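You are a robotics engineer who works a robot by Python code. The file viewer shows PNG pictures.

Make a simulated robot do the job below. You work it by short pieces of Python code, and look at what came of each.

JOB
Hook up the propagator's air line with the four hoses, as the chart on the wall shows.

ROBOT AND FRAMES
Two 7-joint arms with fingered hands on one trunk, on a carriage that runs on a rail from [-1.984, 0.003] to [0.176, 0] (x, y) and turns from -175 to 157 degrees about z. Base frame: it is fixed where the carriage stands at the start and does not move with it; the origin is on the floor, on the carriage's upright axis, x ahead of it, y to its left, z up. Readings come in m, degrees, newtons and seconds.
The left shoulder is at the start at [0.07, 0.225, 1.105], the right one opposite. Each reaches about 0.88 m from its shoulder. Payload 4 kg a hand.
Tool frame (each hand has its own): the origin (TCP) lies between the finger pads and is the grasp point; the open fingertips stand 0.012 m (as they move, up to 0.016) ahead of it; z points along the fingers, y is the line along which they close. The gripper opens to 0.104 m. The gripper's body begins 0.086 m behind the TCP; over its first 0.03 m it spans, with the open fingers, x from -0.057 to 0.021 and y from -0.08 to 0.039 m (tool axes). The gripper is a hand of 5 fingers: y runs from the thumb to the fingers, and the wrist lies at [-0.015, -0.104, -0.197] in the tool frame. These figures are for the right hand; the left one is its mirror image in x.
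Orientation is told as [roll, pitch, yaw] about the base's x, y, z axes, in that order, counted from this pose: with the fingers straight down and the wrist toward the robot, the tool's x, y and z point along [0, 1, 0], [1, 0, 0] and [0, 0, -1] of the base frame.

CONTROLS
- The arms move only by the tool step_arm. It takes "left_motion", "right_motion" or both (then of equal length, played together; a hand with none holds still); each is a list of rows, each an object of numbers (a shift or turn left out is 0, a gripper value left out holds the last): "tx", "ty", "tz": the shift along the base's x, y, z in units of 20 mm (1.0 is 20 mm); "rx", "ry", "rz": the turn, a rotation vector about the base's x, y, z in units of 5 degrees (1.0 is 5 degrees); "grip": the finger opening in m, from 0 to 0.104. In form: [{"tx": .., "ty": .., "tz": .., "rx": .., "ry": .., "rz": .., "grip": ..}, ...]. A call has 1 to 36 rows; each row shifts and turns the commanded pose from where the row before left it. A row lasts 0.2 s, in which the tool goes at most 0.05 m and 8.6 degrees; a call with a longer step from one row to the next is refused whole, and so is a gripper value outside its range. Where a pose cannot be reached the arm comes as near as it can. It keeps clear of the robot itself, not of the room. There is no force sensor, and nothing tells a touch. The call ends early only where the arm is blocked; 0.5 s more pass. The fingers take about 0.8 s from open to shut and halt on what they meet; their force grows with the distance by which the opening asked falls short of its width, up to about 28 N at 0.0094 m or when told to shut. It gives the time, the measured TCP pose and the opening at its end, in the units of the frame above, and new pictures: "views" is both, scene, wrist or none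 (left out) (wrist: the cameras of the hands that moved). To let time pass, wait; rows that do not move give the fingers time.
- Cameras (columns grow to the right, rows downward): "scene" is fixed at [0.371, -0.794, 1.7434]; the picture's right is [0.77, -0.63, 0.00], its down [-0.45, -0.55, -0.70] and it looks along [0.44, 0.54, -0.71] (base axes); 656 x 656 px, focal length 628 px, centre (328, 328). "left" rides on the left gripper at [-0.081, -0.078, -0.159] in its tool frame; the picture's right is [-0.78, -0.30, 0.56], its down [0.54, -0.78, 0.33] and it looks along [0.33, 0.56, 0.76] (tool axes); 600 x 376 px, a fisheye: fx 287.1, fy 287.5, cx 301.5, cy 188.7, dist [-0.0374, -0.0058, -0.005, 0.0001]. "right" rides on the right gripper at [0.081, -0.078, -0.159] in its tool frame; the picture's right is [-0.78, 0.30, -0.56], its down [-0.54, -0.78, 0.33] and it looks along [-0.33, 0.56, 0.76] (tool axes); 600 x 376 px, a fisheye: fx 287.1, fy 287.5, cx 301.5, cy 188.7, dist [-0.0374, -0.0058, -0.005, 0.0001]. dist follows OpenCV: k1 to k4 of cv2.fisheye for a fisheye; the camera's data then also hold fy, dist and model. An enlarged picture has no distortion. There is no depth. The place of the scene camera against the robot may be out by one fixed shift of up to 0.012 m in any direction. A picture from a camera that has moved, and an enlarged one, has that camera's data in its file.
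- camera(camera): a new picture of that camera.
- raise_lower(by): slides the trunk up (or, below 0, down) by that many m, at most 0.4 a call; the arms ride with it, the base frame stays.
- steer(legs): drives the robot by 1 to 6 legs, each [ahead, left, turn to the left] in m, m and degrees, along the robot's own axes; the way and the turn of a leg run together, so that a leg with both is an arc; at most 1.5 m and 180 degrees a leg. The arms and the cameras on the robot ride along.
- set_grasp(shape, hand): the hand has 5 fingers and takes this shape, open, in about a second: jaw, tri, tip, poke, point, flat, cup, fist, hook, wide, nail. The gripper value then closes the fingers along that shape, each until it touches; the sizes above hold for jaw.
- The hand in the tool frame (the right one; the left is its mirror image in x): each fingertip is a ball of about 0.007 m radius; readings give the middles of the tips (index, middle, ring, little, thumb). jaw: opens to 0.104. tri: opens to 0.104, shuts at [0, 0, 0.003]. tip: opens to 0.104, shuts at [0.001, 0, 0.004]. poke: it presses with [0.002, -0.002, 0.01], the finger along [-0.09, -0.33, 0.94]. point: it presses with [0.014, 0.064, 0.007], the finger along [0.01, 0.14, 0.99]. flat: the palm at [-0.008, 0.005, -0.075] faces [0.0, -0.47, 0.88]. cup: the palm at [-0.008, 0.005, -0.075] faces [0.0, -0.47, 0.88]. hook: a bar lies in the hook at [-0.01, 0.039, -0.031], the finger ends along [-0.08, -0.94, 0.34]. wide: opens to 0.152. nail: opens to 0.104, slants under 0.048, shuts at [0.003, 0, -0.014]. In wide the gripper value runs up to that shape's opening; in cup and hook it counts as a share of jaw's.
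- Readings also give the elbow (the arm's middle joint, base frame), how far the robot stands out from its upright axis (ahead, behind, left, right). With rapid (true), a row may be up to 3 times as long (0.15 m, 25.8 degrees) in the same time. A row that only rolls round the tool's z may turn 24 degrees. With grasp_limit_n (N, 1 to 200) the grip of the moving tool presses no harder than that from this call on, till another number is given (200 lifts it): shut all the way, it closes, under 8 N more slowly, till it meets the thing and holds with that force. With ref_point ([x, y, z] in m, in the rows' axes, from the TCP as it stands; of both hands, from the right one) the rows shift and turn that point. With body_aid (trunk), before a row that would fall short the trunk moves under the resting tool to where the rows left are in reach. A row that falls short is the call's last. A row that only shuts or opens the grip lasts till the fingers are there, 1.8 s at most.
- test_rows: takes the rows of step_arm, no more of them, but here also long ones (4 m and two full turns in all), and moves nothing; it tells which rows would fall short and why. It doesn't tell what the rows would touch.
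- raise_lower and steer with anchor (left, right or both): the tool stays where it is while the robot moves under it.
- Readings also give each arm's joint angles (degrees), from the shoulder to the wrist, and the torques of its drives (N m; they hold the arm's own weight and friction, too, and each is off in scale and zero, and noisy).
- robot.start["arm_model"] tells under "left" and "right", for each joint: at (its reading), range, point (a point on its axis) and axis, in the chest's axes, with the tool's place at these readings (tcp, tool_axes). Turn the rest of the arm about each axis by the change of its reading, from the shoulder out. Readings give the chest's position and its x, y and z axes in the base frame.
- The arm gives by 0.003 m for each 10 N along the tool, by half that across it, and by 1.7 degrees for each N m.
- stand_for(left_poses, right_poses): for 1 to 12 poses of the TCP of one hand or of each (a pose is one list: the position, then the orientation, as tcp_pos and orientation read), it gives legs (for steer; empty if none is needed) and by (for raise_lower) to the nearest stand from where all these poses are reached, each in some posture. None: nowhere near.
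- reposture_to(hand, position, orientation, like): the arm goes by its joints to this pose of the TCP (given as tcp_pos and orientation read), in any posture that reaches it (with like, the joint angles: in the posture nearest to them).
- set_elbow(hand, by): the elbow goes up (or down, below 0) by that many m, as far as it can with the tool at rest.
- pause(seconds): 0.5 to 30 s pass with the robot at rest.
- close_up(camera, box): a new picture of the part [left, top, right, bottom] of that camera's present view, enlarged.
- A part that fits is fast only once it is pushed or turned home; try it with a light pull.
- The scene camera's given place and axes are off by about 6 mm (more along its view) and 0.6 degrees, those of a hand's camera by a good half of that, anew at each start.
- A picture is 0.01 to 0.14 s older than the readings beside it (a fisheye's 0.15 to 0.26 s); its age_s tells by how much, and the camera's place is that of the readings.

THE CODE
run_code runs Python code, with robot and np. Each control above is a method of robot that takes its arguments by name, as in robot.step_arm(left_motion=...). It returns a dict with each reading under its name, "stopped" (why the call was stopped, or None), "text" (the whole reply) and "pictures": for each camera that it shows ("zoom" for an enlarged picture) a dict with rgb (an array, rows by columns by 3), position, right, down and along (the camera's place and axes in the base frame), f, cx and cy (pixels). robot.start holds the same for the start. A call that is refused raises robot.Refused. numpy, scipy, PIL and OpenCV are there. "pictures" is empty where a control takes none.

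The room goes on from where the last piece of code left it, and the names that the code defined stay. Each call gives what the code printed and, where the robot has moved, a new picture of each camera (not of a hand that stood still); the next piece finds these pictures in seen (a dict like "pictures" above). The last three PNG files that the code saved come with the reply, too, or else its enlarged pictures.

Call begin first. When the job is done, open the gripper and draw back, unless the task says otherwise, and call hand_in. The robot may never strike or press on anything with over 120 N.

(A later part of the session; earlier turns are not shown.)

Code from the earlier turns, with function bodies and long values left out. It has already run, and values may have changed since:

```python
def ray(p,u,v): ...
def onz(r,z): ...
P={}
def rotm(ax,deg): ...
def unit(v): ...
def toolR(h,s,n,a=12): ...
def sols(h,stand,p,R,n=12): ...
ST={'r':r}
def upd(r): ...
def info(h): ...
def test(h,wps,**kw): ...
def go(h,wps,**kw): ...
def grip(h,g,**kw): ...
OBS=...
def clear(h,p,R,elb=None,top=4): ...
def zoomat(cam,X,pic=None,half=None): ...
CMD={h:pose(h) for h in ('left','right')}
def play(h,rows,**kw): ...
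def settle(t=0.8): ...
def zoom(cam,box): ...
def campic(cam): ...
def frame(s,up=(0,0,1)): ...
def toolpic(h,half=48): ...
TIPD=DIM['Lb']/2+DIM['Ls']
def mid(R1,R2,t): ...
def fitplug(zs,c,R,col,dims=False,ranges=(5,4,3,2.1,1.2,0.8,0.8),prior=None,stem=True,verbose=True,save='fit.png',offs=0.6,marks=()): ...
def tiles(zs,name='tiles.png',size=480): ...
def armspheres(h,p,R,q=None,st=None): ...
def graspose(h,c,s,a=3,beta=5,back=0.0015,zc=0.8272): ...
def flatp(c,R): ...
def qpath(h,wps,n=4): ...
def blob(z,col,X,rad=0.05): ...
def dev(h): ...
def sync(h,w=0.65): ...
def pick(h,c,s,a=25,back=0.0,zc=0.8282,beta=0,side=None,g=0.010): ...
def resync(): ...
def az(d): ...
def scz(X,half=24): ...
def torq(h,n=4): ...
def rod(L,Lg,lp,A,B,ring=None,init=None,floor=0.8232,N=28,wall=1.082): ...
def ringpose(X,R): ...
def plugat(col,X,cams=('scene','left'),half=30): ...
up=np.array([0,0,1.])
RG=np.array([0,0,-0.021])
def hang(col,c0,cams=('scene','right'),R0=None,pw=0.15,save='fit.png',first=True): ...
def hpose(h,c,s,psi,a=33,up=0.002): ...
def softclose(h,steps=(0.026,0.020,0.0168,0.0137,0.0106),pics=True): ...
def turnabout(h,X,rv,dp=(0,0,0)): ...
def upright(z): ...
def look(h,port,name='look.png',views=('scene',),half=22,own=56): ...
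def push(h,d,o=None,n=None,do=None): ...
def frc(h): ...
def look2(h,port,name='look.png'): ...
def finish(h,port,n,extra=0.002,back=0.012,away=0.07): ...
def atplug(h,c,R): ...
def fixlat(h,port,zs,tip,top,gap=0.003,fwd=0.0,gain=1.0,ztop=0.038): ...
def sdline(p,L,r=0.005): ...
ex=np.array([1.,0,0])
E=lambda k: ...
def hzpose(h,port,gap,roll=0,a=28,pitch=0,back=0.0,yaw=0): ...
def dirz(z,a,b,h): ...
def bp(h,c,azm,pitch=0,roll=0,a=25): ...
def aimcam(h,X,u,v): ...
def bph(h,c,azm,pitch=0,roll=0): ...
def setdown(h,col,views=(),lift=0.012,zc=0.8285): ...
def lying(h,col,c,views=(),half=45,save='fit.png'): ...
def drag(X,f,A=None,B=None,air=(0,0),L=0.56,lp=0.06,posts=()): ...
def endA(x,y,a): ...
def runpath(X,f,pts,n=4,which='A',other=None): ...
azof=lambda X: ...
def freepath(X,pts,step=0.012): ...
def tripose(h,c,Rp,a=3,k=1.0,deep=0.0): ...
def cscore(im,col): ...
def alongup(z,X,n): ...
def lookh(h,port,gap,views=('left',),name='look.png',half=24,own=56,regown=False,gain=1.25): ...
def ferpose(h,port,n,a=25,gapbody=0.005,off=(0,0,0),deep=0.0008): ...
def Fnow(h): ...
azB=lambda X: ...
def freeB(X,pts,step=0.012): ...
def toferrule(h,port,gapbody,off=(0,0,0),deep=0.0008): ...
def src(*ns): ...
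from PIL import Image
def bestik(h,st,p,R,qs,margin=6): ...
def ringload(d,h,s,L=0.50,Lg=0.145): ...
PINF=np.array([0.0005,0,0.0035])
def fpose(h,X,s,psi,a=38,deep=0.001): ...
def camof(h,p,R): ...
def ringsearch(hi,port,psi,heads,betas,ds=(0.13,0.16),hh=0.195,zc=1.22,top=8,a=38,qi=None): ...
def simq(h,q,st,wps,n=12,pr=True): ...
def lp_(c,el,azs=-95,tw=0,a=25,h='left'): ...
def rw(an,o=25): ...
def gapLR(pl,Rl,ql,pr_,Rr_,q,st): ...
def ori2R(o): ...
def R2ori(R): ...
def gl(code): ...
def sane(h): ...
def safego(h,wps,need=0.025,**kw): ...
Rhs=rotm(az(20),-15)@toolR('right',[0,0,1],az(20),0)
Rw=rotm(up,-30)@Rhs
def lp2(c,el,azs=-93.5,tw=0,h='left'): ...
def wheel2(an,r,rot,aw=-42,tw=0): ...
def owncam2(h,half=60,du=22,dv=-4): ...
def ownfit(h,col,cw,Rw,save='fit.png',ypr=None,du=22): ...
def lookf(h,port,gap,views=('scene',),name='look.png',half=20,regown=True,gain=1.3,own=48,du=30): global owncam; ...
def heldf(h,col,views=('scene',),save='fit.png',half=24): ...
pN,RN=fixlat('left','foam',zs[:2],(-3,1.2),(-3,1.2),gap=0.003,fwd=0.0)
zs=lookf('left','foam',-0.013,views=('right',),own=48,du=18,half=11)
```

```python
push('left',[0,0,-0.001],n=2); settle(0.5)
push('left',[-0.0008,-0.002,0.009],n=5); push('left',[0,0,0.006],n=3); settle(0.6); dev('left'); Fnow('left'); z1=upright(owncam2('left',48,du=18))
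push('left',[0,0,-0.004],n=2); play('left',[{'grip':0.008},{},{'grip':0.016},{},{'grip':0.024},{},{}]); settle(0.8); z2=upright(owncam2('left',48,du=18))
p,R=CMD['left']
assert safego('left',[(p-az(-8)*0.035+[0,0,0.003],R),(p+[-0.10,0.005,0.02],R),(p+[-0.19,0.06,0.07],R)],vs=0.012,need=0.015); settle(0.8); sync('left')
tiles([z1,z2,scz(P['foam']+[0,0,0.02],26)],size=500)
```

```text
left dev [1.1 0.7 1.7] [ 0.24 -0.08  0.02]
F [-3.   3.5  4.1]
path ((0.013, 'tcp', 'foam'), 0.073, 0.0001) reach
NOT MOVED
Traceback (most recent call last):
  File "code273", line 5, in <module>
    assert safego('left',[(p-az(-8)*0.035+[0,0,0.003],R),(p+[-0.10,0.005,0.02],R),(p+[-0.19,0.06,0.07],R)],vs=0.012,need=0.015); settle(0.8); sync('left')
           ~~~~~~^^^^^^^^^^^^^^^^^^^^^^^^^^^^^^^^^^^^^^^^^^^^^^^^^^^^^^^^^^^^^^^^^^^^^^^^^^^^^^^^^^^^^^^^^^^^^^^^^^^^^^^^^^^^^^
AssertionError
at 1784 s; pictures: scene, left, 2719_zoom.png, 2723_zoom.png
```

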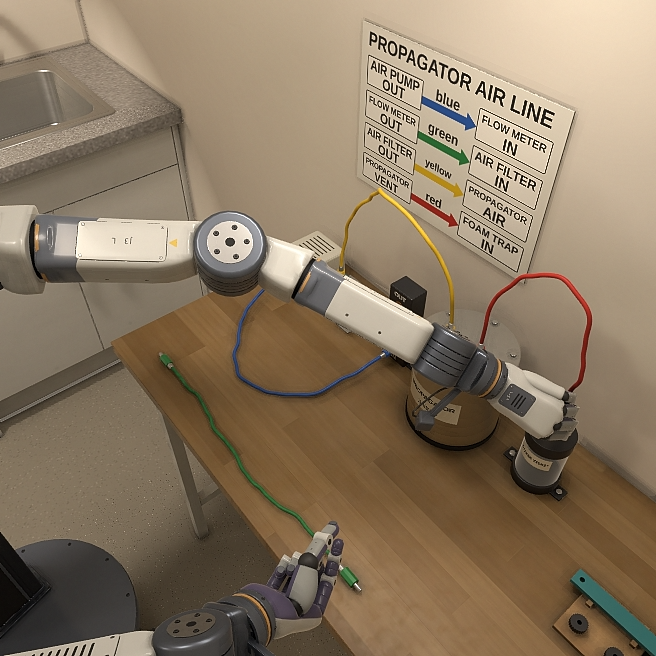

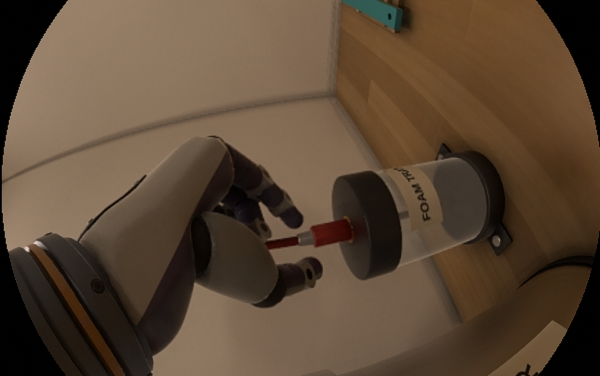

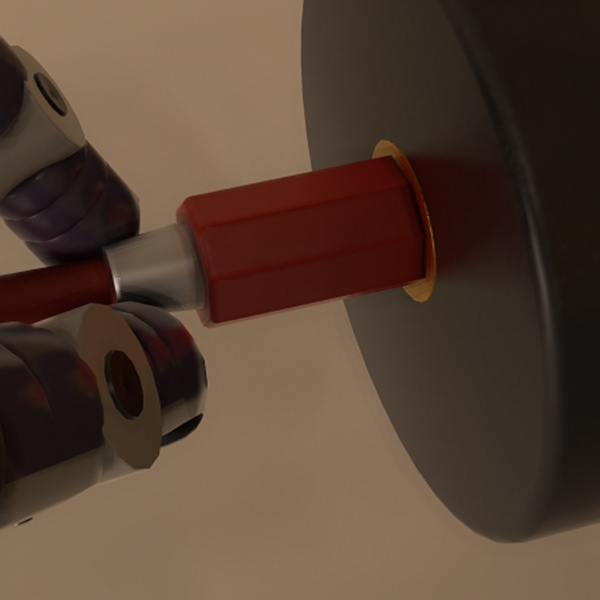

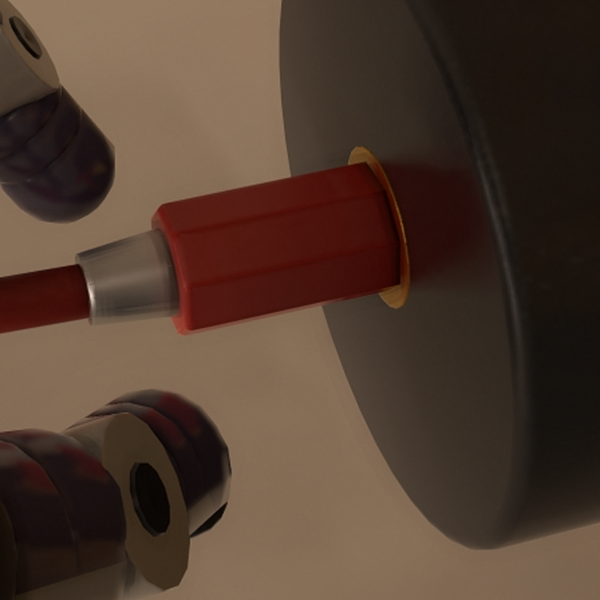

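```python
assert safego('left',[(p-az(-8)*0.035+[0,0,0.003],R),(p+[-0.10,0.005,0.02],R),(p+[-0.19,0.06,0.07],R)],vs=0.012,need=0.005); settle(0.8); sync('left')
zs=[upright(zoomat('left',P[k]+[0,0,0.015],half=20)) for k in ('foam',)]+[upright(zoomat('right',P[k]+[0,0,0.015],half=10)) for k in ('foam','VENT','AIR')]
tiles(zs,size=450)
```

```text
path ((0.013, 'tcp', 'foam'), 0.073, 0.0001) reach
left sync [ 0.5 -1.3  1.7] [ 0.19 -0.04  0.01]
at 1789 s; pictures: scene, left, tiles.png
```

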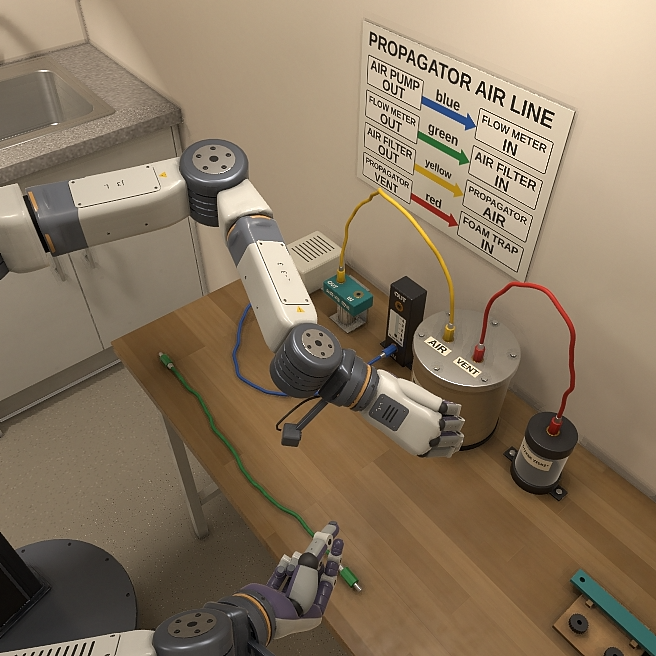

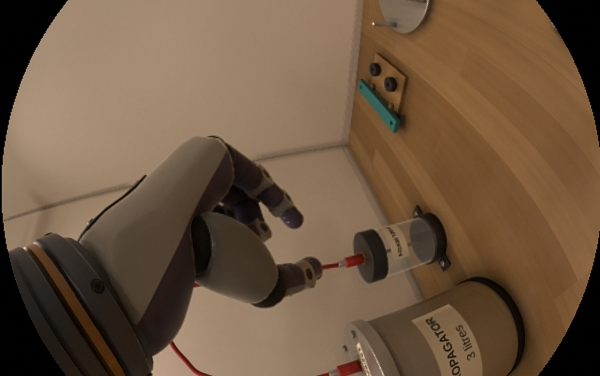

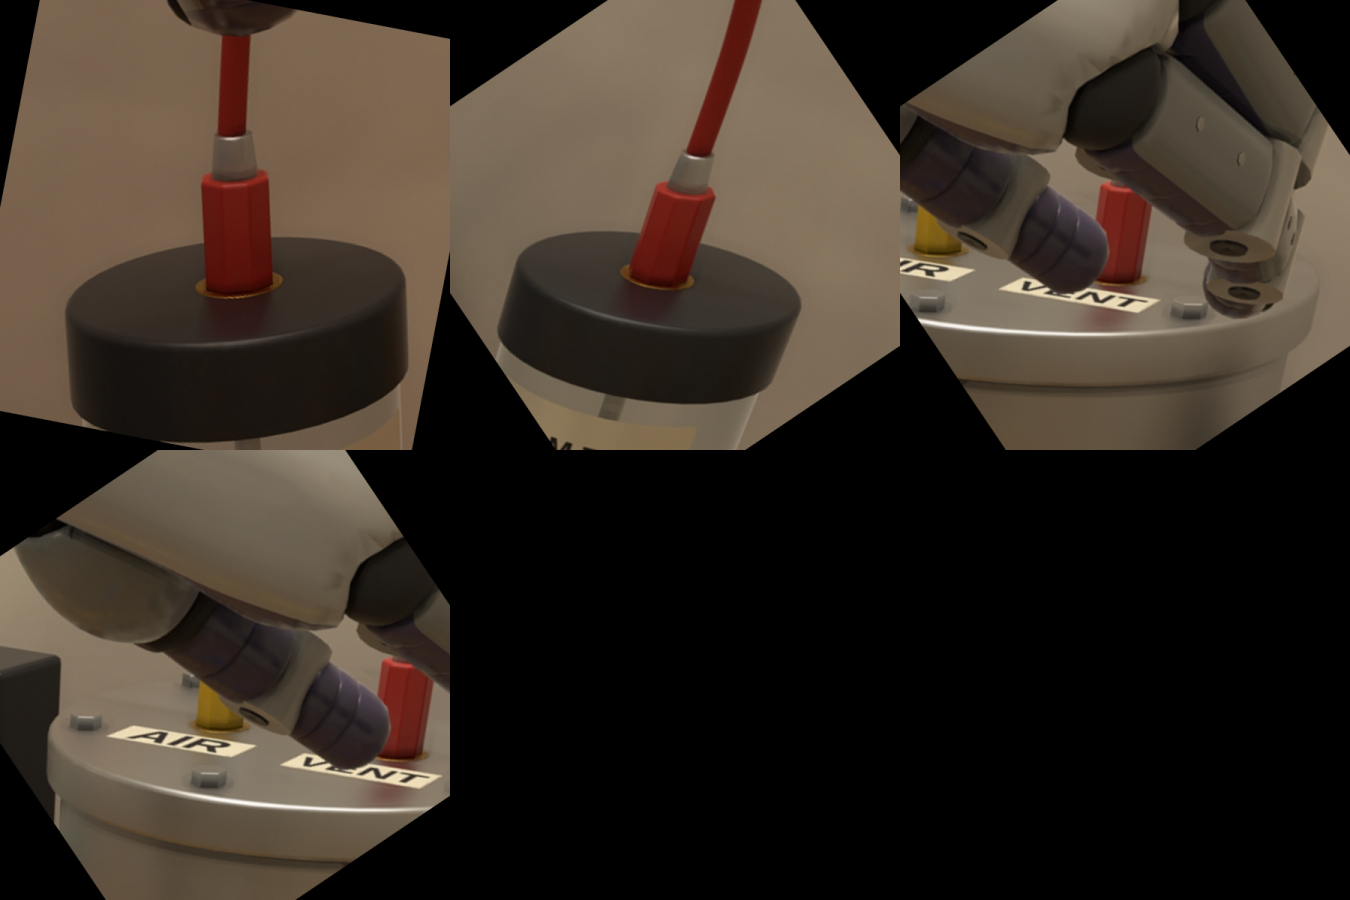

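```python
RL=np.array([[0.973,-0.4367,1.0],[0.973,-0.437,1.05],[0.975,-0.44,1.12],[0.985,-0.49,1.19],[0.992,-0.56,1.19],[0.998,-0.615,1.12],[0.998,-0.6,1.04],[0.9972,-0.5813,0.98],[0.9972,-0.5813,0.943]])
OBS['red']=lambda p:sdline(p,RL,0.008)
A_=(P['filtIN']+[0,0,0.035],up); B_=(P['flowOUT']+[-0.035,0,0],-ex)
for nm,init in (('up',[A_[0],[0.97,-0.13,1.06],[0.88,-0.15,1.10],[0.80,-0.21,1.03],[0.86,-0.246,0.965],B_[0]]),('side+',[A_[0],[0.97,-0.11,1.02],[0.88,-0.07,1.0],[0.80,-0.15,0.96],[0.86,-0.246,0.965],B_[0]]),('side-',[A_[0],[0.98,-0.16,1.06],[0.92,-0.26,1.10],[0.84,-0.32,1.03],[0.86,-0.26,0.965],B_[0]])):
    X,M=rod(0.47,0.135,0.2,A_,B_,init=init,N=20); print(nm,M); print(np.round(X[::2],3).tolist())
```

```text
up [array([ -7.8, -11.6,   0. ]), array([ 0. , -4.2, -1.6])]
[[0.992, -0.133, 0.947], [0.979, -0.125, 0.991], [0.946, -0.111, 1.021], [0.902, -0.1, 1.032], [0.856, -0.104, 1.025], [0.82, -0.125, 1.006], [0.807, -0.163, 0.982], [0.824, -0.203, 0.965], [0.861, -0.23, 0.959], [0.906, -0.243, 0.962], [0.952, -0.246, 0.965]]
side+ [array([ -7.8, -11.6,   0. ]), array([ 0. , -4.2, -1.6])]
[[0.992, -0.133, 0.947], [0.979, -0.125, 0.991], [0.946, -0.111, 1.021], [0.902, -0.1, 1.032], [0.856, -0.104, 1.025], [0.82, -0.125, 1.006], [0.807, -0.163, 0.982], [0.824, -0.203, 0.965], [0.861, -0.23, 0.959], [0.906, -0.243, 0.962], [0.952, -0.246, 0.965]]
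side- [array([ -7.8, -11.6,   0. ]), array([ 0. , -4.2, -1.6])]
[[0.992, -0.133, 0.947], [0.979, -0.125, 0.991], [0.946, -0.111, 1.021], [0.902, -0.1, 1.032], [0.856, -0.104, 1.025], [0.82, -0.125, 1.006], [0.807, -0.163, 0.982], [0.824, -0.203, 0.965], [0.861, -0.23, 0.959], [0.906, -0.243, 0.962], [0.952, -0.246, 0.965]]
at 1789 s; pictures: none, as the robot has not moved
```

```python
XG=X.copy()
def transport(X,v,t0,t1):
    T=[unit(t0)]+[unit(d) for d in np.diff(X,axis=0)]+[unit(t1)]
    for a,b in zip(T[:-1],T[1:]):
        ax=np.cross(a,b); n_=np.linalg.norm(ax)
        if n_>1e-9: v=rotm(ax/n_,np.degrees(np.arctan2(n_,a@b)))@v
    return v
for be in (180,205,228):
    o='beta %d'%be
    for psi in (-20,-45,-70,-90):
        N=az(be+90); f2=az(psi); f1=rotm(N,-180)@f2      # material vector at plug 1
        f=transport(XG,f1,up,ex); o+=' | psi %d roll0 %.0f'%(psi,np.degrees(np.arctan2(-f[1],-f[2])))
    print(o)
def fhz(h,gap,roll,a=38):
    n=np.array([0,-np.sin(np.radians(roll)),-np.cos(np.radians(roll))]); R=toolR(h,ex,n,a)
    return P['flowOUT']-ex*(gap+TIPD+0.0195)-R@(PINF*[1 if h=='right' else -1,1,1]),R
OBS2=lambda p:sdline(p,XG[:-4],0.004)
for roll in (-20,0,20,40,60,80):
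    for a_ in (35,42):
        p,R=fhz('left',-0.018,roll,a_); sc,sr=armspheres('left',p,R); print(roll,a_,clear('left',p,R)[:3],'loop %.3f'%min(OBS2(c)-r for c,r in zip(sc,sr)))
```

```text
beta 180 | psi -20 roll0 -95 | psi -45 roll0 -120 | psi -70 roll0 -145 | psi -90 roll0 -165
beta 205 | psi -20 roll0 -145 | psi -45 roll0 -170 | psi -70 roll0 165 | psi -90 roll0 145
beta 228 | psi -20 roll0 169 | psi -45 roll0 144 | psi -70 roll0 119 | psi -90 roll0 99
-20 35 [(0.008, 'thb', 'prop'), (0.012, 'cam', 'yellow'), (0.025, 'cam', 'red')] loop 0.032
-20 42 [(0.013, 'thb', 'prop'), (0.029, 'cam', 'yellow'), (0.029, 'thb2', 'prop')] loop 0.025
0 35 [(-0.004, 'cam', 'yellow'), (0.027, 'thb', 'prop'), (0.031, 'pip1', 'flow')] loop 0.029
0 42 [(0.019, 'cam', 'yellow'), (0.029, 'thb', 'prop'), (0.034, 'thb2', 'prop')] loop 0.020
20 35 [(0.002, 'cam', 'yellow'), (0.032, 'thb2', 'flow'), (0.035, 'pip1', 'flow')] loop 0.026
20 42 [(0.024, 'cam', 'yellow'), (0.035, 'thb2', 'flow'), (0.039, 'pip1', 'flow')] loop 0.015
40 35 [(0.017, 'cam', 'yellow'), (0.032, 'thb2', 'flow'), (0.037, 'pip1', 'flow')] loop 0.021
40 42 [(0.035, 'thb2', 'flow'), (0.039, 'cam', 'yellow'), (0.04, 'pip1', 'flow')] loop 0.009
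60 35 [(0.031, 'cam', 'yellow'), (0.032, 'thb2', 'flow'), (0.037, 'pip1', 'flow')] loop 0.016
60 42 [(0.035, 'thb2', 'flow'), (0.04, 'pip1', 'flow'), (0.047, 'pip1', 'filt')] loop 0.005
80 35 [(0.032, 'thb2', 'flow'), (0.033, 'pip1', 'flow'), (0.037, 'cam', 'yellow')] loop 0.001
80 42 [(0.035, 'thb2', 'flow'), (0.037, 'pip1', 'flow'), (0.046, 'pip1', 'filt')] loop 0.004
at 1789 s; pictures: none, as the robot has not moved
```

```python
tiles([scz(P['VENT']+[0,0,0.02],26),scz(P['foam']+[0,0,0.02],26),scz(P['filtIN']+[0,0.02,0.02],40)],size=500)
```

```text
at 1789 s; pictures: tiles.png
```

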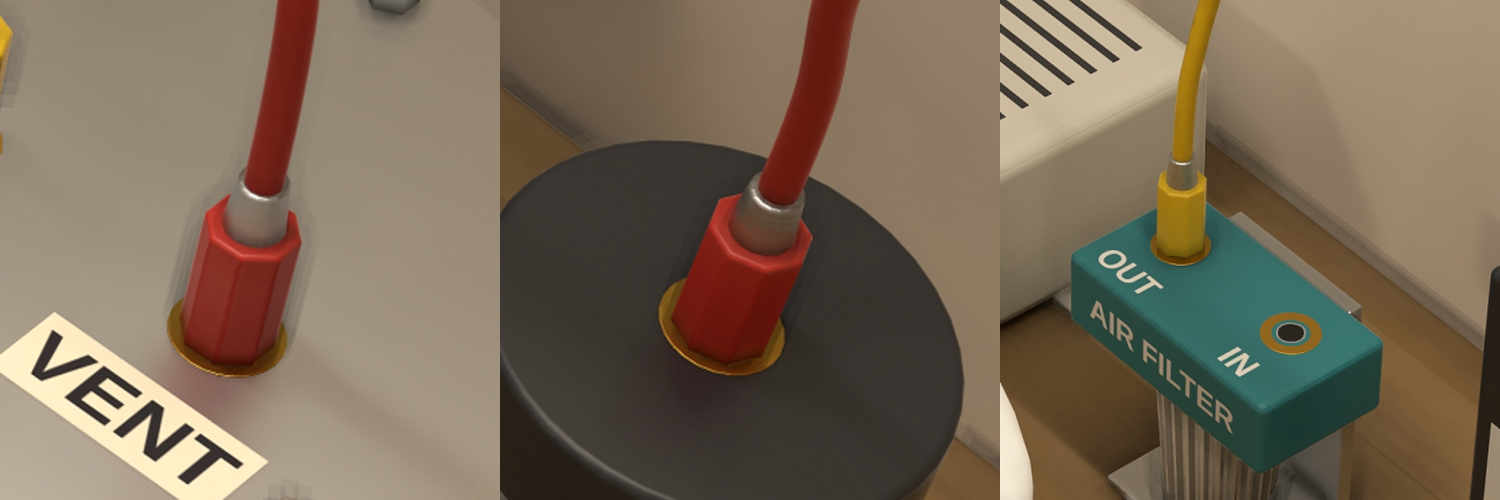

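```python
def fR(c,azm,pitch=0,roll=0,a=36,h='right'):
    s=az(azm)*np.cos(np.radians(pitch))+up*np.sin(np.radians(pitch)); n=rotm(s,roll)@np.array([0,0,-1.])
    R=toolR(h,s,n,a); return np.array(c,float)-R@(PINF*[1 if h=='right' else -1,1,1]),R
Fo=P['flowOUT']-ex*(TIPD+0.0195)
pathG=[fR((0.68,-0.08,0.8275),170),fR((0.70,-0.16,0.85),210),fR((0.74,-0.24,0.89),260),fR((0.82,-0.275,0.93),310,0,10),fR(Fo+[-0.04,-0.005,-0.005],350,0,20),fR(Fo+ex*0.02,360,0,25)]
print(np.round(pathG[-1][1],2))
for roll in (0,15,30,45):
  for a_ in (36,42):
    p,R=fR(Fo+ex*0.02,0,0,roll,a_); sc,sr=armspheres('right',p,R); print(roll,a_,clear('right',p,R)[:3],'loop %.3f'%min(OBS2(c)-r for c,r in zip(sc,sr)))
for hd,zc in ((0,1.2),(10,1.2),(10,1.3),(-8,1.25)):
    st=(0.174,hd,zc); print(st)
    for mg,q in sols('right',st,*pathG[0],n=12)[:2]: simq('right',q,st,pathG); print()
```

```text
[[ 0.81 -0.    0.59]
 [-0.25 -0.91  0.34]
 [ 0.53 -0.42 -0.73]]
0 36 [(0.025, 'cam', 'yellow'), (0.03, 'pip1', 'flow'), (0.03, 'pip1', 'prop')] loop 0.042
0 42 [(0.031, 'pip1', 'prop'), (0.034, 'pip1', 'flow'), (0.034, 'thb2', 'flow')] loop 0.034
15 36 [(0.013, 'cam', 'yellow'), (0.022, 'pip1', 'prop'), (0.03, 'thb2', 'flow')] loop 0.042
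15 42 [(0.024, 'pip1', 'prop'), (0.033, 'cam', 'yellow'), (0.033, 'thb2', 'flow')] loop 0.035
30 36 [(0.002, 'cam', 'yellow'), (0.017, 'pip1', 'prop'), (0.022, 'kn1', 'prop')] loop 0.042
30 42 [(0.019, 'pip1', 'prop'), (0.022, 'cam', 'yellow'), (0.027, 'kn1', 'prop')] loop 0.036
45 36 [(-0.003, 'cam', 'yellow'), (0.011, 'kn1', 'prop'), (0.015, 'pip1', 'prop')] loop 0.041
45 42 [(0.017, 'cam', 'yellow'), (0.018, 'kn1', 'prop'), (0.018, 'pip1', 'prop')] loop 0.036
(0.174, 0, 1.2)
  q [ 68.  28. -89.  61. -51.  73. 131.] e 0.0000
  q [  75.    9. -100.   25.  -54.  110.   90.] e 0.0002 elb [ 0.57 -0.26  1.11]
  q [  84.    3. -123.   30.  -67.  113.   45.] e 0.0589 elb [ 0.58 -0.23  1.15]
  q [  96.   19. -121.   68.  -98.   99.   23.] e 0.0208 elb [ 0.57 -0.32  1.23]
  q [  95.   31. -110.   77. -118.   78.   -9.] e 0.0000 elb [ 0.54 -0.38  1.22]
  q [  90.   28. -101.   61. -116.   67.  -30.] e 0.0000 elb [ 0.55 -0.37  1.2 ]

  q [ 55.  25. -62.  61. 107. -84. -43.] e 0.0000
  q [  71.    9.  -83.   25.  110. -113.  -88.] e 0.0044 elb [ 0.57 -0.26  1.09]
  q [  83.    4. -118.   29.  108. -113. -135.] e 0.0641 elb [ 0.58 -0.23  1.15]
  q [  95.   19. -119.   68.   80. -101. -157.] e 0.0291 elb [ 0.57 -0.32  1.22]
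  q [ 107.   25. -132.   77.   76.  -66. -170.] e 0.0627 elb [ 0.55 -0.35  1.28]
  q [ 105.   23. -132.   65.   83.  -53. -170.] e 0.1419 elb [ 0.55 -0.35  1.27]

(0.174, 10, 1.2)
  q [ 49.  41. -60.  73. 112. -79. -40.] e 0.0000
  q [  67.   31.  -80.   50.  114. -108.  -77.] e 0.0001 elb [ 0.58 -0.32  1.09]
  q [  87.   25. -118.   53.  112. -113. -123.] e 0.0134 elb [ 0.61 -0.28  1.17]
  q [  98.   36. -121.   81.   79. -102. -151.] e 0.0065 elb [ 0.59 -0.34  1.23]
  q [ 110.   42. -132.   88.   69.  -70. -170.] e 0.0461 elb [ 0.57 -0.38  1.28]
  q [ 111.   38. -139.   76.   80.  -52. -170.] e 0.1166 elb [ 0.58 -0.36  1.29]

  q [ 63.  44. -84.  73. -52.  69. 134.] e 0.0000
  q [ 75.  31. -99.  50. -52. 102.  99.] e 0.0001 elb [ 0.6  -0.31  1.12]
  q [  88.   24. -121.   53.  -65.  113.   56.] e 0.0035 elb [ 0.62 -0.28  1.18]
  q [  99.   35. -122.   81. -100.  101.   29.] e 0.0001 elb [ 0.6  -0.34  1.23]
  q [  96.   48. -109.   88. -121.   81.   -6.] e 0.0000 elb [ 0.56 -0.4   1.22]
  q [  90.   46. -100.   74. -119.   70.  -25.] e 0.0000 elb [ 0.57 -0.39  1.2 ]

(0.174, 10, 1.3)
  q [ 40.  30. -50.  57. 101. -81. -52.] e 0.0000
  q [  59.   17.  -72.   23.  100. -107.  -94.] e 0.0002 elb [ 0.58 -0.24  1.14]
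  q [  70.   18. -104.   34.   95. -113. -131.] e 0.0138 elb [ 0.6  -0.24  1.19]
  q [  83.   33. -116.   72.   71.  -96. -150.] e 0.0001 elb [ 0.6  -0.33  1.26]
  q [  96.   40. -128.   82.   61.  -65. -170.] e 0.0226 elb [ 0.58 -0.37  1.31]
  q [ 101.   33. -144.   69.   77.  -43. -170.] e 0.0868 elb [ 0.6  -0.33  1.34]

  q [ 37.  28. -41.  56. -86.  85. 128.] e 0.0000
  q [ 62.  18. -83.  23. -70. 105.  85.] e 0.0002 elb [ 0.58 -0.24  1.14]
  q [  72.   18. -109.   34.  -80.  112.   49.] e 0.0058 elb [ 0.6  -0.24  1.19]
  q [  84.   32. -118.   72. -107.   95.   30.] e 0.0001 elb [ 0.6  -0.32  1.26]
  q [  84.   45. -109.   82. -128.   74.   -1.] e 0.0000 elb [ 0.57 -0.39  1.27]
  q [  80.   43. -100.   68. -125.   62.  -21.] e 0.0000 elb [ 0.57 -0.38  1.25]

(0.174, -8, 1.25)
  q [ 66.   8. -94.  37. -48.  78. 120.] e 0.0000
  q [ 70.  -9. -95.   4. -66. 112.  80.] e 0.0658 elb [ 0.53 -0.2   1.13]
  q [  74.  -15. -113.    4.  -86.  113.   32.] e 0.0470 elb [ 0.53 -0.17  1.15]
  q [  86.    5. -115.   52. -107.   98.   16.] e 0.0306 elb [ 0.55 -0.29  1.22]
  q [  89.   17. -109.   64. -120.   72.  -12.] e 0.0000 elb [ 0.53 -0.36  1.24]
  q [  85.   11. -101.   44. -115.   61.  -36.] e 0.0000 elb [ 0.54 -0.33  1.21]

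  q [ 57.   7. -65.  37. 103. -87. -56.] e 0.0000
  q [  69.   -9.  -75.    4.   93. -113. -101.] e 0.0421 elb [ 0.53 -0.2   1.14]
  q [  74.  -15. -106.    4.   87. -113. -148.] e 0.0490 elb [ 0.53 -0.17  1.15]
  q [  85.    5. -112.   52.   71.  -99. -164.] e 0.0340 elb [ 0.54 -0.29  1.21]
  q [  99.   11. -131.   65.   77.  -61. -170.] e 0.0741 elb [ 0.54 -0.33  1.29]
  q [  95.   10. -129.   51.   84.  -49. -170.] e 0.1598 elb [ 0.54 -0.32  1.27]
at 1789 s; pictures: none, as the robot has not moved
```

```python
p,R=CMD['left']; assert safego('left',[(np.array([0.72,-0.42,1.10]),R)],vs=0.025)
p,R=CMD['right']; w_=[(np.array([0.45,-0.64,1.12]),mid(R,Rw,0.6))]; qpath('right',w_); assert safego('right',w_,vs=0.03,vr=7)
r=upd(robot.steer(legs=[[0,0,29]],anchor='both')); print(r['stopped']); resync()
w_=[(np.array([0.44,-0.66,1.12]),Rw)]; qpath('right',w_); assert safego('right',w_,vs=0.03,vr=7)
upd(robot.set_grasp(shape='tri',hand='right')); grip('right',0.06)
cg=np.array([0.638,-0.515,0.8275]); pg,Rg=graspose('left',cg,az(-90),a=25,beta=0)
w_=[(pg+[0,0,0.15],Rg)]; qpath('left',w_); assert safego('left',w_,vs=0.03,vr=7); settle(0.6); sync('left'); info('left'); info('right')
```

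```text
path ((0.125, 'tcp', 'prop'), 0.092, 0.0) reach
  q [ 66.  21. -68.  86.  37. -33. 135.] e 0.0001
path ((0.194, 'pip1', 'table'), 0.127, 0.0001) reach
None
left [0.7212, -0.4188, 1.1] [52.8, -3.3, -95.6] open 0.0223 q [96.3, 30.8, -99.6, 101.8, 29.9, -65.1, 22.9] elb [0.707, 0.0009, 1.2632] chest [0.1747, -0.0004, 1.2344] -46.0
right [0.4504, -0.6387, 1.1217] [83.1, 22.5, -89.2] open 0.0207 q [64.4, 68.2, -71.0, 113.5, 21.9, -34.8, 167.6] elb [-0.0668, -0.5182, 1.1809] chest [0.1747, -0.0004, 1.2344] -46.0
stand [  0.175 -45.81    1.234] [0.1736, 0.0006, -46.0]
  q [ 14.  30.  -8. 110. -15. -25. 122.] e 0.0000
path ((0.307, 'pip4', 'table'), 0.251, 0.0002) reach
  q [ 66.   6. -69.  75.  19. -90. 112.] e 0.0000
path ((0.145, 'tcp', 'table'), 0.124, 0.0) reach
left sync [ 0.5 -1.  -1.4] [-0.02  0.1   0.21]
left [0.6398, -0.5143, 0.9786] [-25.0, 0.1, 0.3] open 0.0223 q [66.6, 5.7, -70.5, 73.9, 20.2, -88.6, 113.8] elb [0.6159, -0.1064, 1.1129] chest [0.1745, -0.0002, 1.2419] -46.0
right [0.4403, -0.6611, 1.1204] [90.0, -14.7, -100.2] open 0.06 q [26.3, 52.8, -37.3, 109.5, -39.5, -38.2, 169.7] elb [-0.0488, -0.4683, 1.0557] chest [0.1745, -0.0002, 1.2419] -46.0
at 1809 s; pictures: scene, right, left
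```

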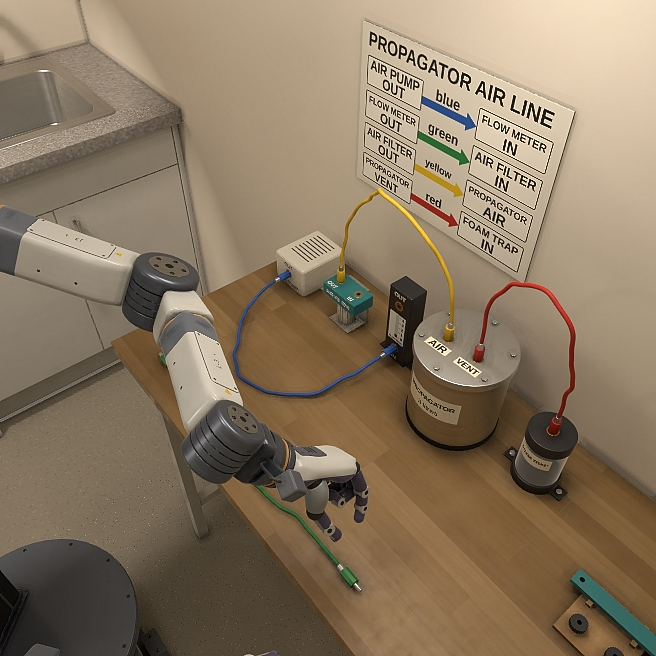

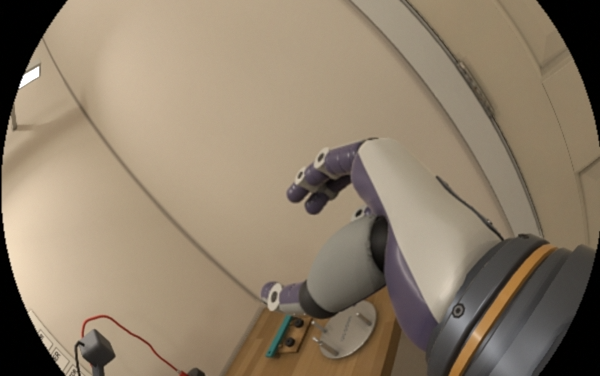

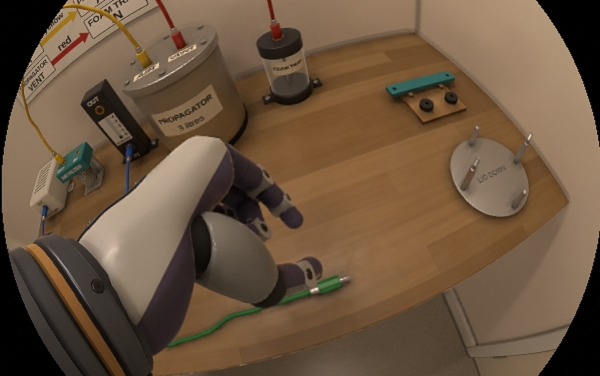

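```python
zz=zoomat('scene',cg,half=30); c_,R_=blob(zz,'g',cg,rad=0.035); print(c_,R_[:,0])
if R_[1,0]>0: R_=frame(-R_[:,0])
pg,Rg=graspose('left',c_,R_[:,0],a=25,beta=0,back=0)
grip('left',0.028); assert safego('left',[(pg+[0,0,0.04],Rg)],vs=0.02); settle(0.7); sync('left')
zs=[zoomat('left',c_,half=30),zoomat('scene',c_,half=22)]
cG,RGn,_=fitplug(zs,c_,R_,'g',prior=flatp,save='fit.png')
assert np.linalg.norm(cG-c_)<0.005
pg,Rg=pick('left',cG,RGn[:,0],a=25,back=0.001); info('left')
```

```text
[ 0.6395 -0.5209  0.8275] [-0. -1.  0.]
path ((0.035, 'tcp', 'table'), 0.121, 0.0) reach
left sync [-1.7  0.9 -0.1] [-0.03  0.11  0.18]
plug g c [ 0.639  -0.5214  0.8272] s [ 0.0038 -0.9999 -0.0157] up [-0.1165 -0.016   0.9931] n 192 med 0.08 off [[-0.2, 0.7], [0.6, -0.0]] 
left sync [0.2 0.2 0.1] [-0.    0.13 -0.08]
left dev [ 0.2 -0.2  1.1] [-0.04  0.18 -0.1 ]
left dev [-0.3  0.2  1.2] [-0.03  0.14 -0.06]
[-0.0009, 0.0124, 0.0041] [0.0085, -0.0017, -0.0578] [-0.0013, -0.0123, 0.0034] 0.0128
left [0.6385, -0.519, 0.8333] [-25.0, 0.1, 0.1] open 0.0128 q [57.0, 0.9, -76.7, 56.8, 12.3, -71.1, 119.7] elb [0.5764, -0.1095, 1.0629] chest [0.1741, 0.0, 1.2421] -46.0
at 1820 s; pictures: scene, left, fit.png, tiles.png
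```

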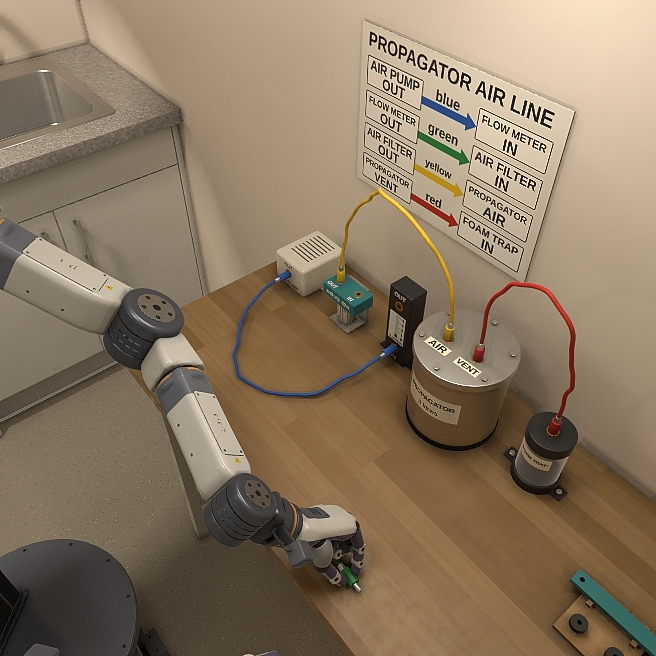

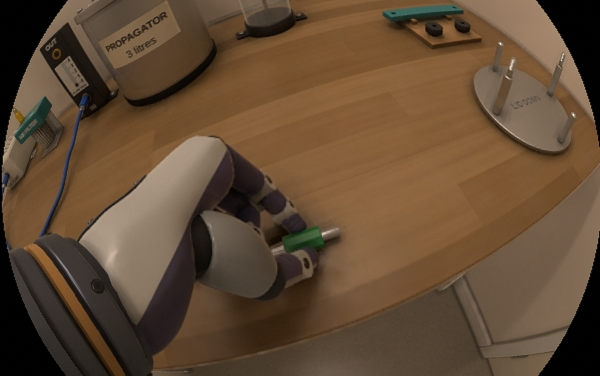

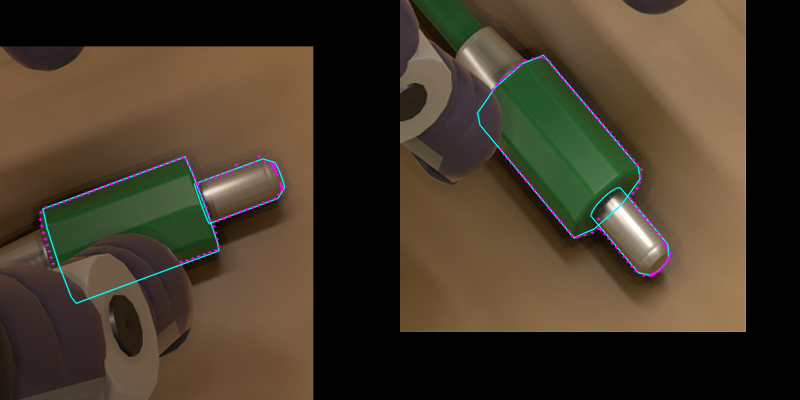

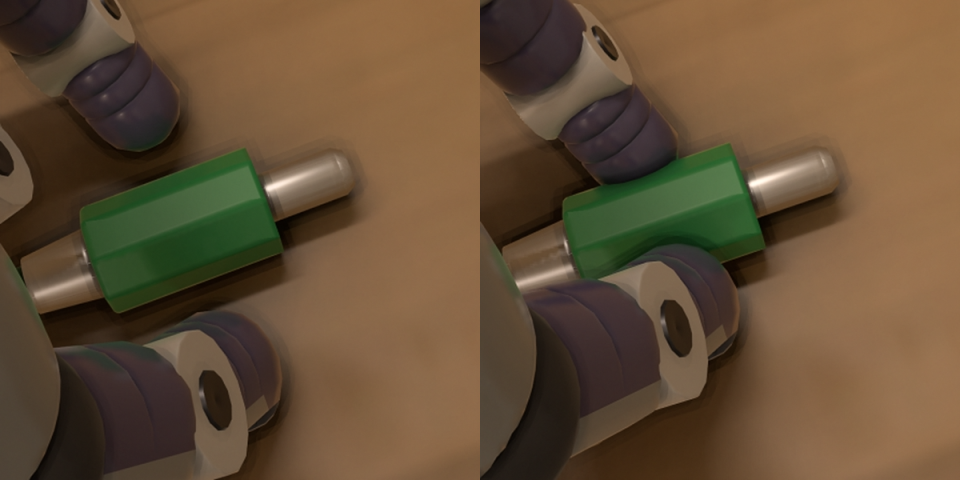

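```python
L2=lambda c,el,tw=0:lp2(c,el,azs=-90,tw=tw)
w1=[L2((0.639,-0.519,0.84),7),L2((0.639,-0.515,0.87),19),L2((0.641,-0.50,0.94),38)]
w2=[L2((0.65,-0.455,1.08),55),L2((0.66,-0.43,1.22),68,3)]
w3=[L2((0.67,-0.40,1.34),80,7),L2((0.675,-0.37,1.40),88,10),L2((0.68,-0.42,1.48),90,12)]
assert 'every row is in reach' in test('left',w1+w2+w3)['text']
assert safego('left',w1,vs=0.010,vr=3.5,need=-0.01); z0=toolpic('left')
assert safego('left',w2,vs=0.02,vr=4); z1=toolpic('left')
assert safego('left',w3,vs=0.011,vr=3); settle(1.0); z2=toolpic('left'); info('left')
pre=np.array([0.68,-0.42,1.21])-Rhs@RG-Rhs[:,2]*0.11
assert safego('right',[(pre,Rhs)],vs=0.025); settle(8); sync('right'); info('right')
tiles([z0,z1,z2],size=400)
```

```text
path ((-0.002, 'tcp', 'table'), 0.144, 0.0) reach
path ((0.077, 'fore0.0', 'table'), 0.238, 0.0002) reach
path ((0.105, 'fore0.0', 'table'), 0.295, 0.0002) reach
left [0.68, -0.416, 1.4773] [-114.7, -0.1, 12.3] open 0.0098 q [70.2, 12.2, -39.4, 106.0, -22.8, -73.8, 149.1] elb [0.6517, -0.082, 1.1473] chest [0.1738, 0.0001, 1.2449] -46.0
path ((0.313, 'pip4', 'table'), 0.141, 0.0002) reach
right sync [ 0.3  0.3 -1.1] [ 0.1   0.06 -0.08]
right [0.5966, -0.4514, 1.208] [89.9, -14.9, -70.1] open 0.06 q [46.1, 34.1, -49.3, 114.2, -8.9, -33.1, 138.5] elb [0.0856, -0.4864, 1.0513] chest [0.174, -0.0, 1.2416] -46.0
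at 1847 s; pictures: scene, right, left, tiles.png
```

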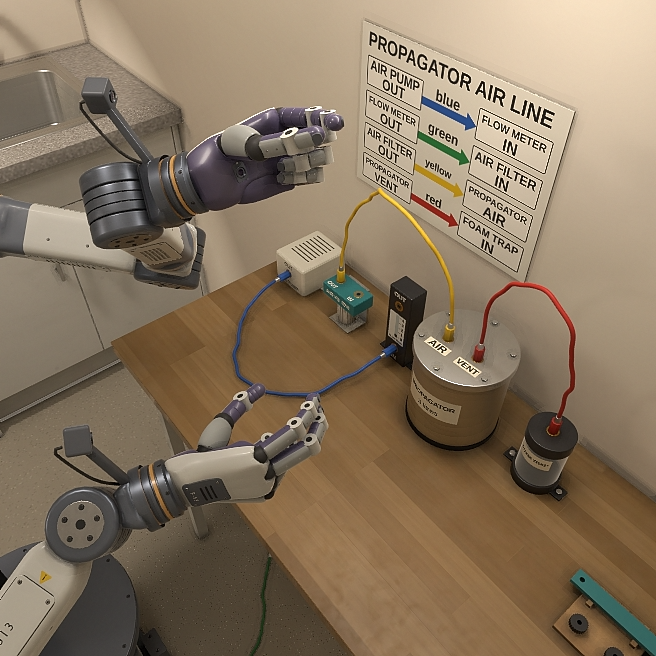

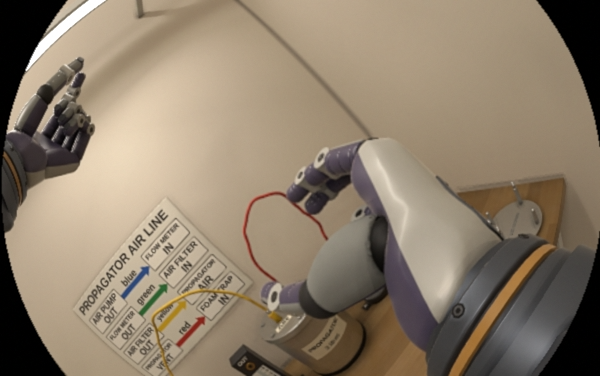

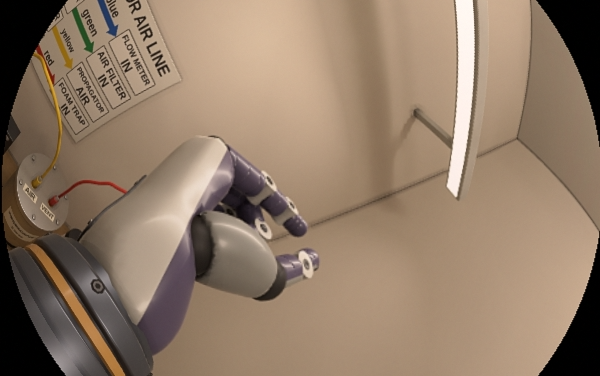

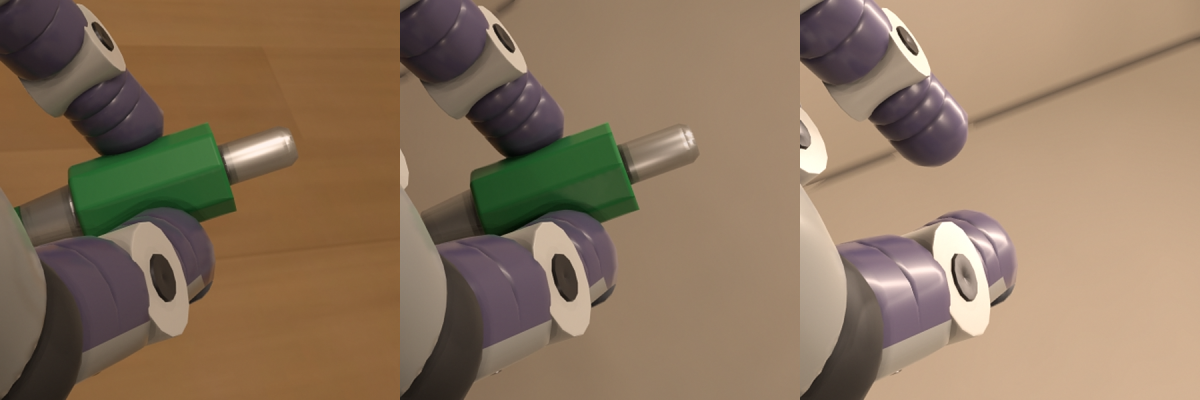

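```python
z=zoom('scene',[150,476,330,656]); tiles([z],size=900)
print(robot.start['text'][:3500])
print([k for k in robot.start.keys()])
```

```text
clock: 0.0
left_tcp_pos: [0.6174, 0.0392, 1.2066]
left_orientation: [-0.1, -0.1, 0.2]
left_opening: 0.1037
left_shape: jaw
left_fingertips: [[-0.0058, 0.058, 0.0034], [0.0101, 0.0589, 0.0036], [0.0282, 0.0601, -0.0006], [0.0432, 0.0577, -0.0192], [0.0, -0.059, 0.0013]]
left_joint angles: [98.2, 5.2, -42.6, 70.9, 43.7, -115.2, 42.2]
left_joint torques: [19.03, -0.04, 3.61, 0.4, -0.48, 0.65, -0.11]
left_elbow: [0.4023, 0.2447, 1.1687]
right_tcp_pos: [0.4461, -0.4284, 1.1687]
right_orientation: [-0.1, 0.1, 0.0]
right_opening: 0.1036
right_shape: jaw
right_fingertips: [[0.0056, 0.0582, 0.0033], [-0.0111, 0.0595, 0.0042], [-0.0281, 0.059, -0.0001], [-0.0428, 0.0572, -0.0191], [0.0003, -0.0592, 0.0021]]
right_joint angles: [78.0, 69.5, -21.4, 104.7, -100.5, 114.1, -156.7]
right_joint torques: [10.06, 2.7, 5.16, 0.02, -0.32, -0.69, -0.03]
right_elbow: [0.1943, -0.544, 1.0989]
trunk travel left (down, up): [-0.6, 0.34]
robot x, y, heading: [0.0012, -0.0003, 0.1]
stands out: [0.693, 2.204, 0.319, 0.615]
chest position: [0.0003, -0.0007, 1.105]
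chest axes: [[1.0, 0.0, 0.0], [0.0, 1.0, 0.0], [0.0, 0.0, 1.0]]
['stopped', 'text', 'clock', 'left_tcp_pos', 'left_orientation', 'left_opening', 'left_shape', 'left_fingertips', 'left_joint angles', 'left_joint torques', 'left_elbow', 'right_tcp_pos', 'right_orientation', 'right_opening', 'right_shape', 'right_fingertips', 'right_joint angles', 'right_joint torques', 'right_elbow', 'trunk travel left (down, up)', 'robot x, y, heading', 'stands out', 'chest position', 'chest axes', 'pictures', 'arm_model']
at 1847 s; pictures: tiles.png
```

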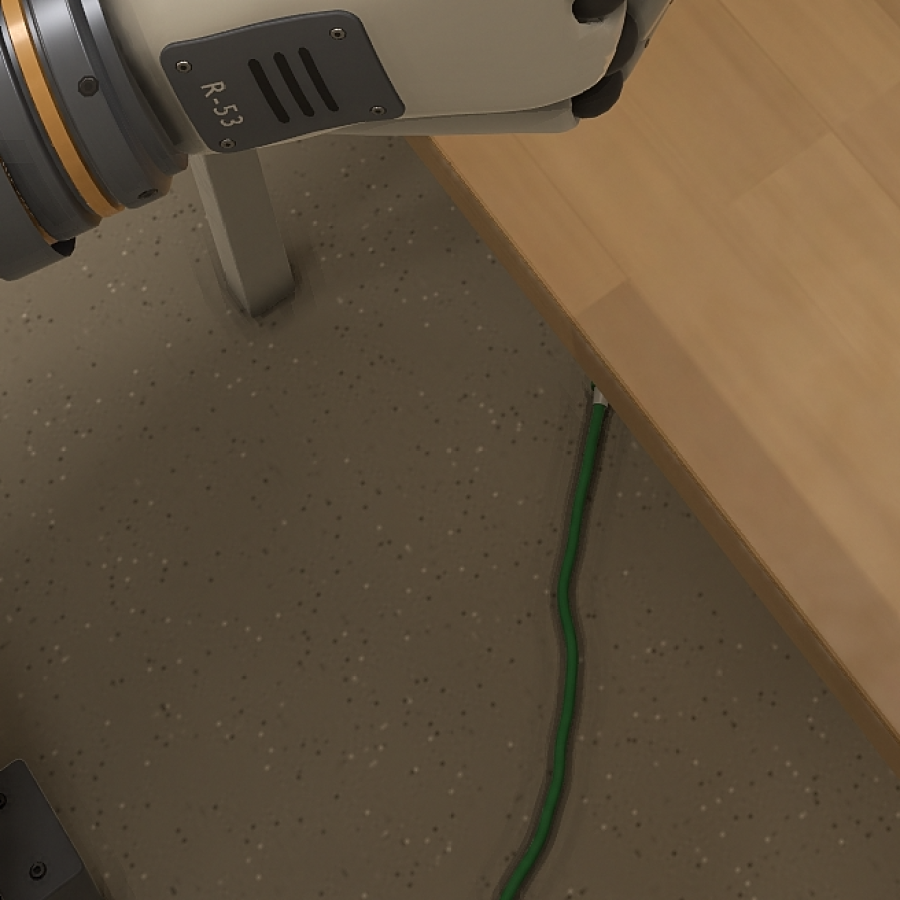

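```python
pS=campic('scene')
for uv in ((270,555),(263,594),(264,612),(259,641),(252,656),(201,537)): print(uv,np.round(onz(ray(pS,*uv),0.004),3))
print(ST['r']['stands out'],ST['r']['trunk travel left (down, up)'])
upd(robot.set_grasp(shape='tip',hand='right')); grip('right',0.03)
Rdn=ori2R([0,0,-50]); w_=[(np.array([0.42,-0.56,1.0]),Rdn)]; qpath('right',w_)
assert safego('right',w_,vs=0.03,vr=7); settle(0.7); sync('right'); info('right')
pr_=campic('right'); Image.fromarray(pr_['rgb']).resize((1200,752),Image.LANCZOS).save('r.png')
```

```text
(270, 555) [ 0.747 -0.077  0.004]
(263, 594) [ 0.668 -0.156  0.004]
(264, 612) [ 0.642 -0.197  0.004]
(259, 641) [ 0.59  -0.249  0.004]
(252, 656) [ 0.556 -0.268  0.004]
(201, 537) [0.621 0.094 0.004]
[0.671, 1.751, 0.357, 1.791] [-0.737, 0.203]
  q [ 76.  53. -80. 113.  48. -75.  67.] e 0.0000
path ((0.229, 'tcp', 'table'), 0.15, 0.0) reach
right sync [-3.5  0.3  1.6] [ 0.08  0.09 -0.09]
right [0.4168, -0.5595, 1.0017] [-0.1, 0.2, -50.1] open 0.0315 q [86.2, 53.7, -93.3, 112.9, 50.5, -70.5, 71.6] elb [0.0272, -0.5441, 1.2277] chest [0.1738, -0.0004, 1.2444] -46.0
at 1854 s; pictures: scene, right, r.png
```

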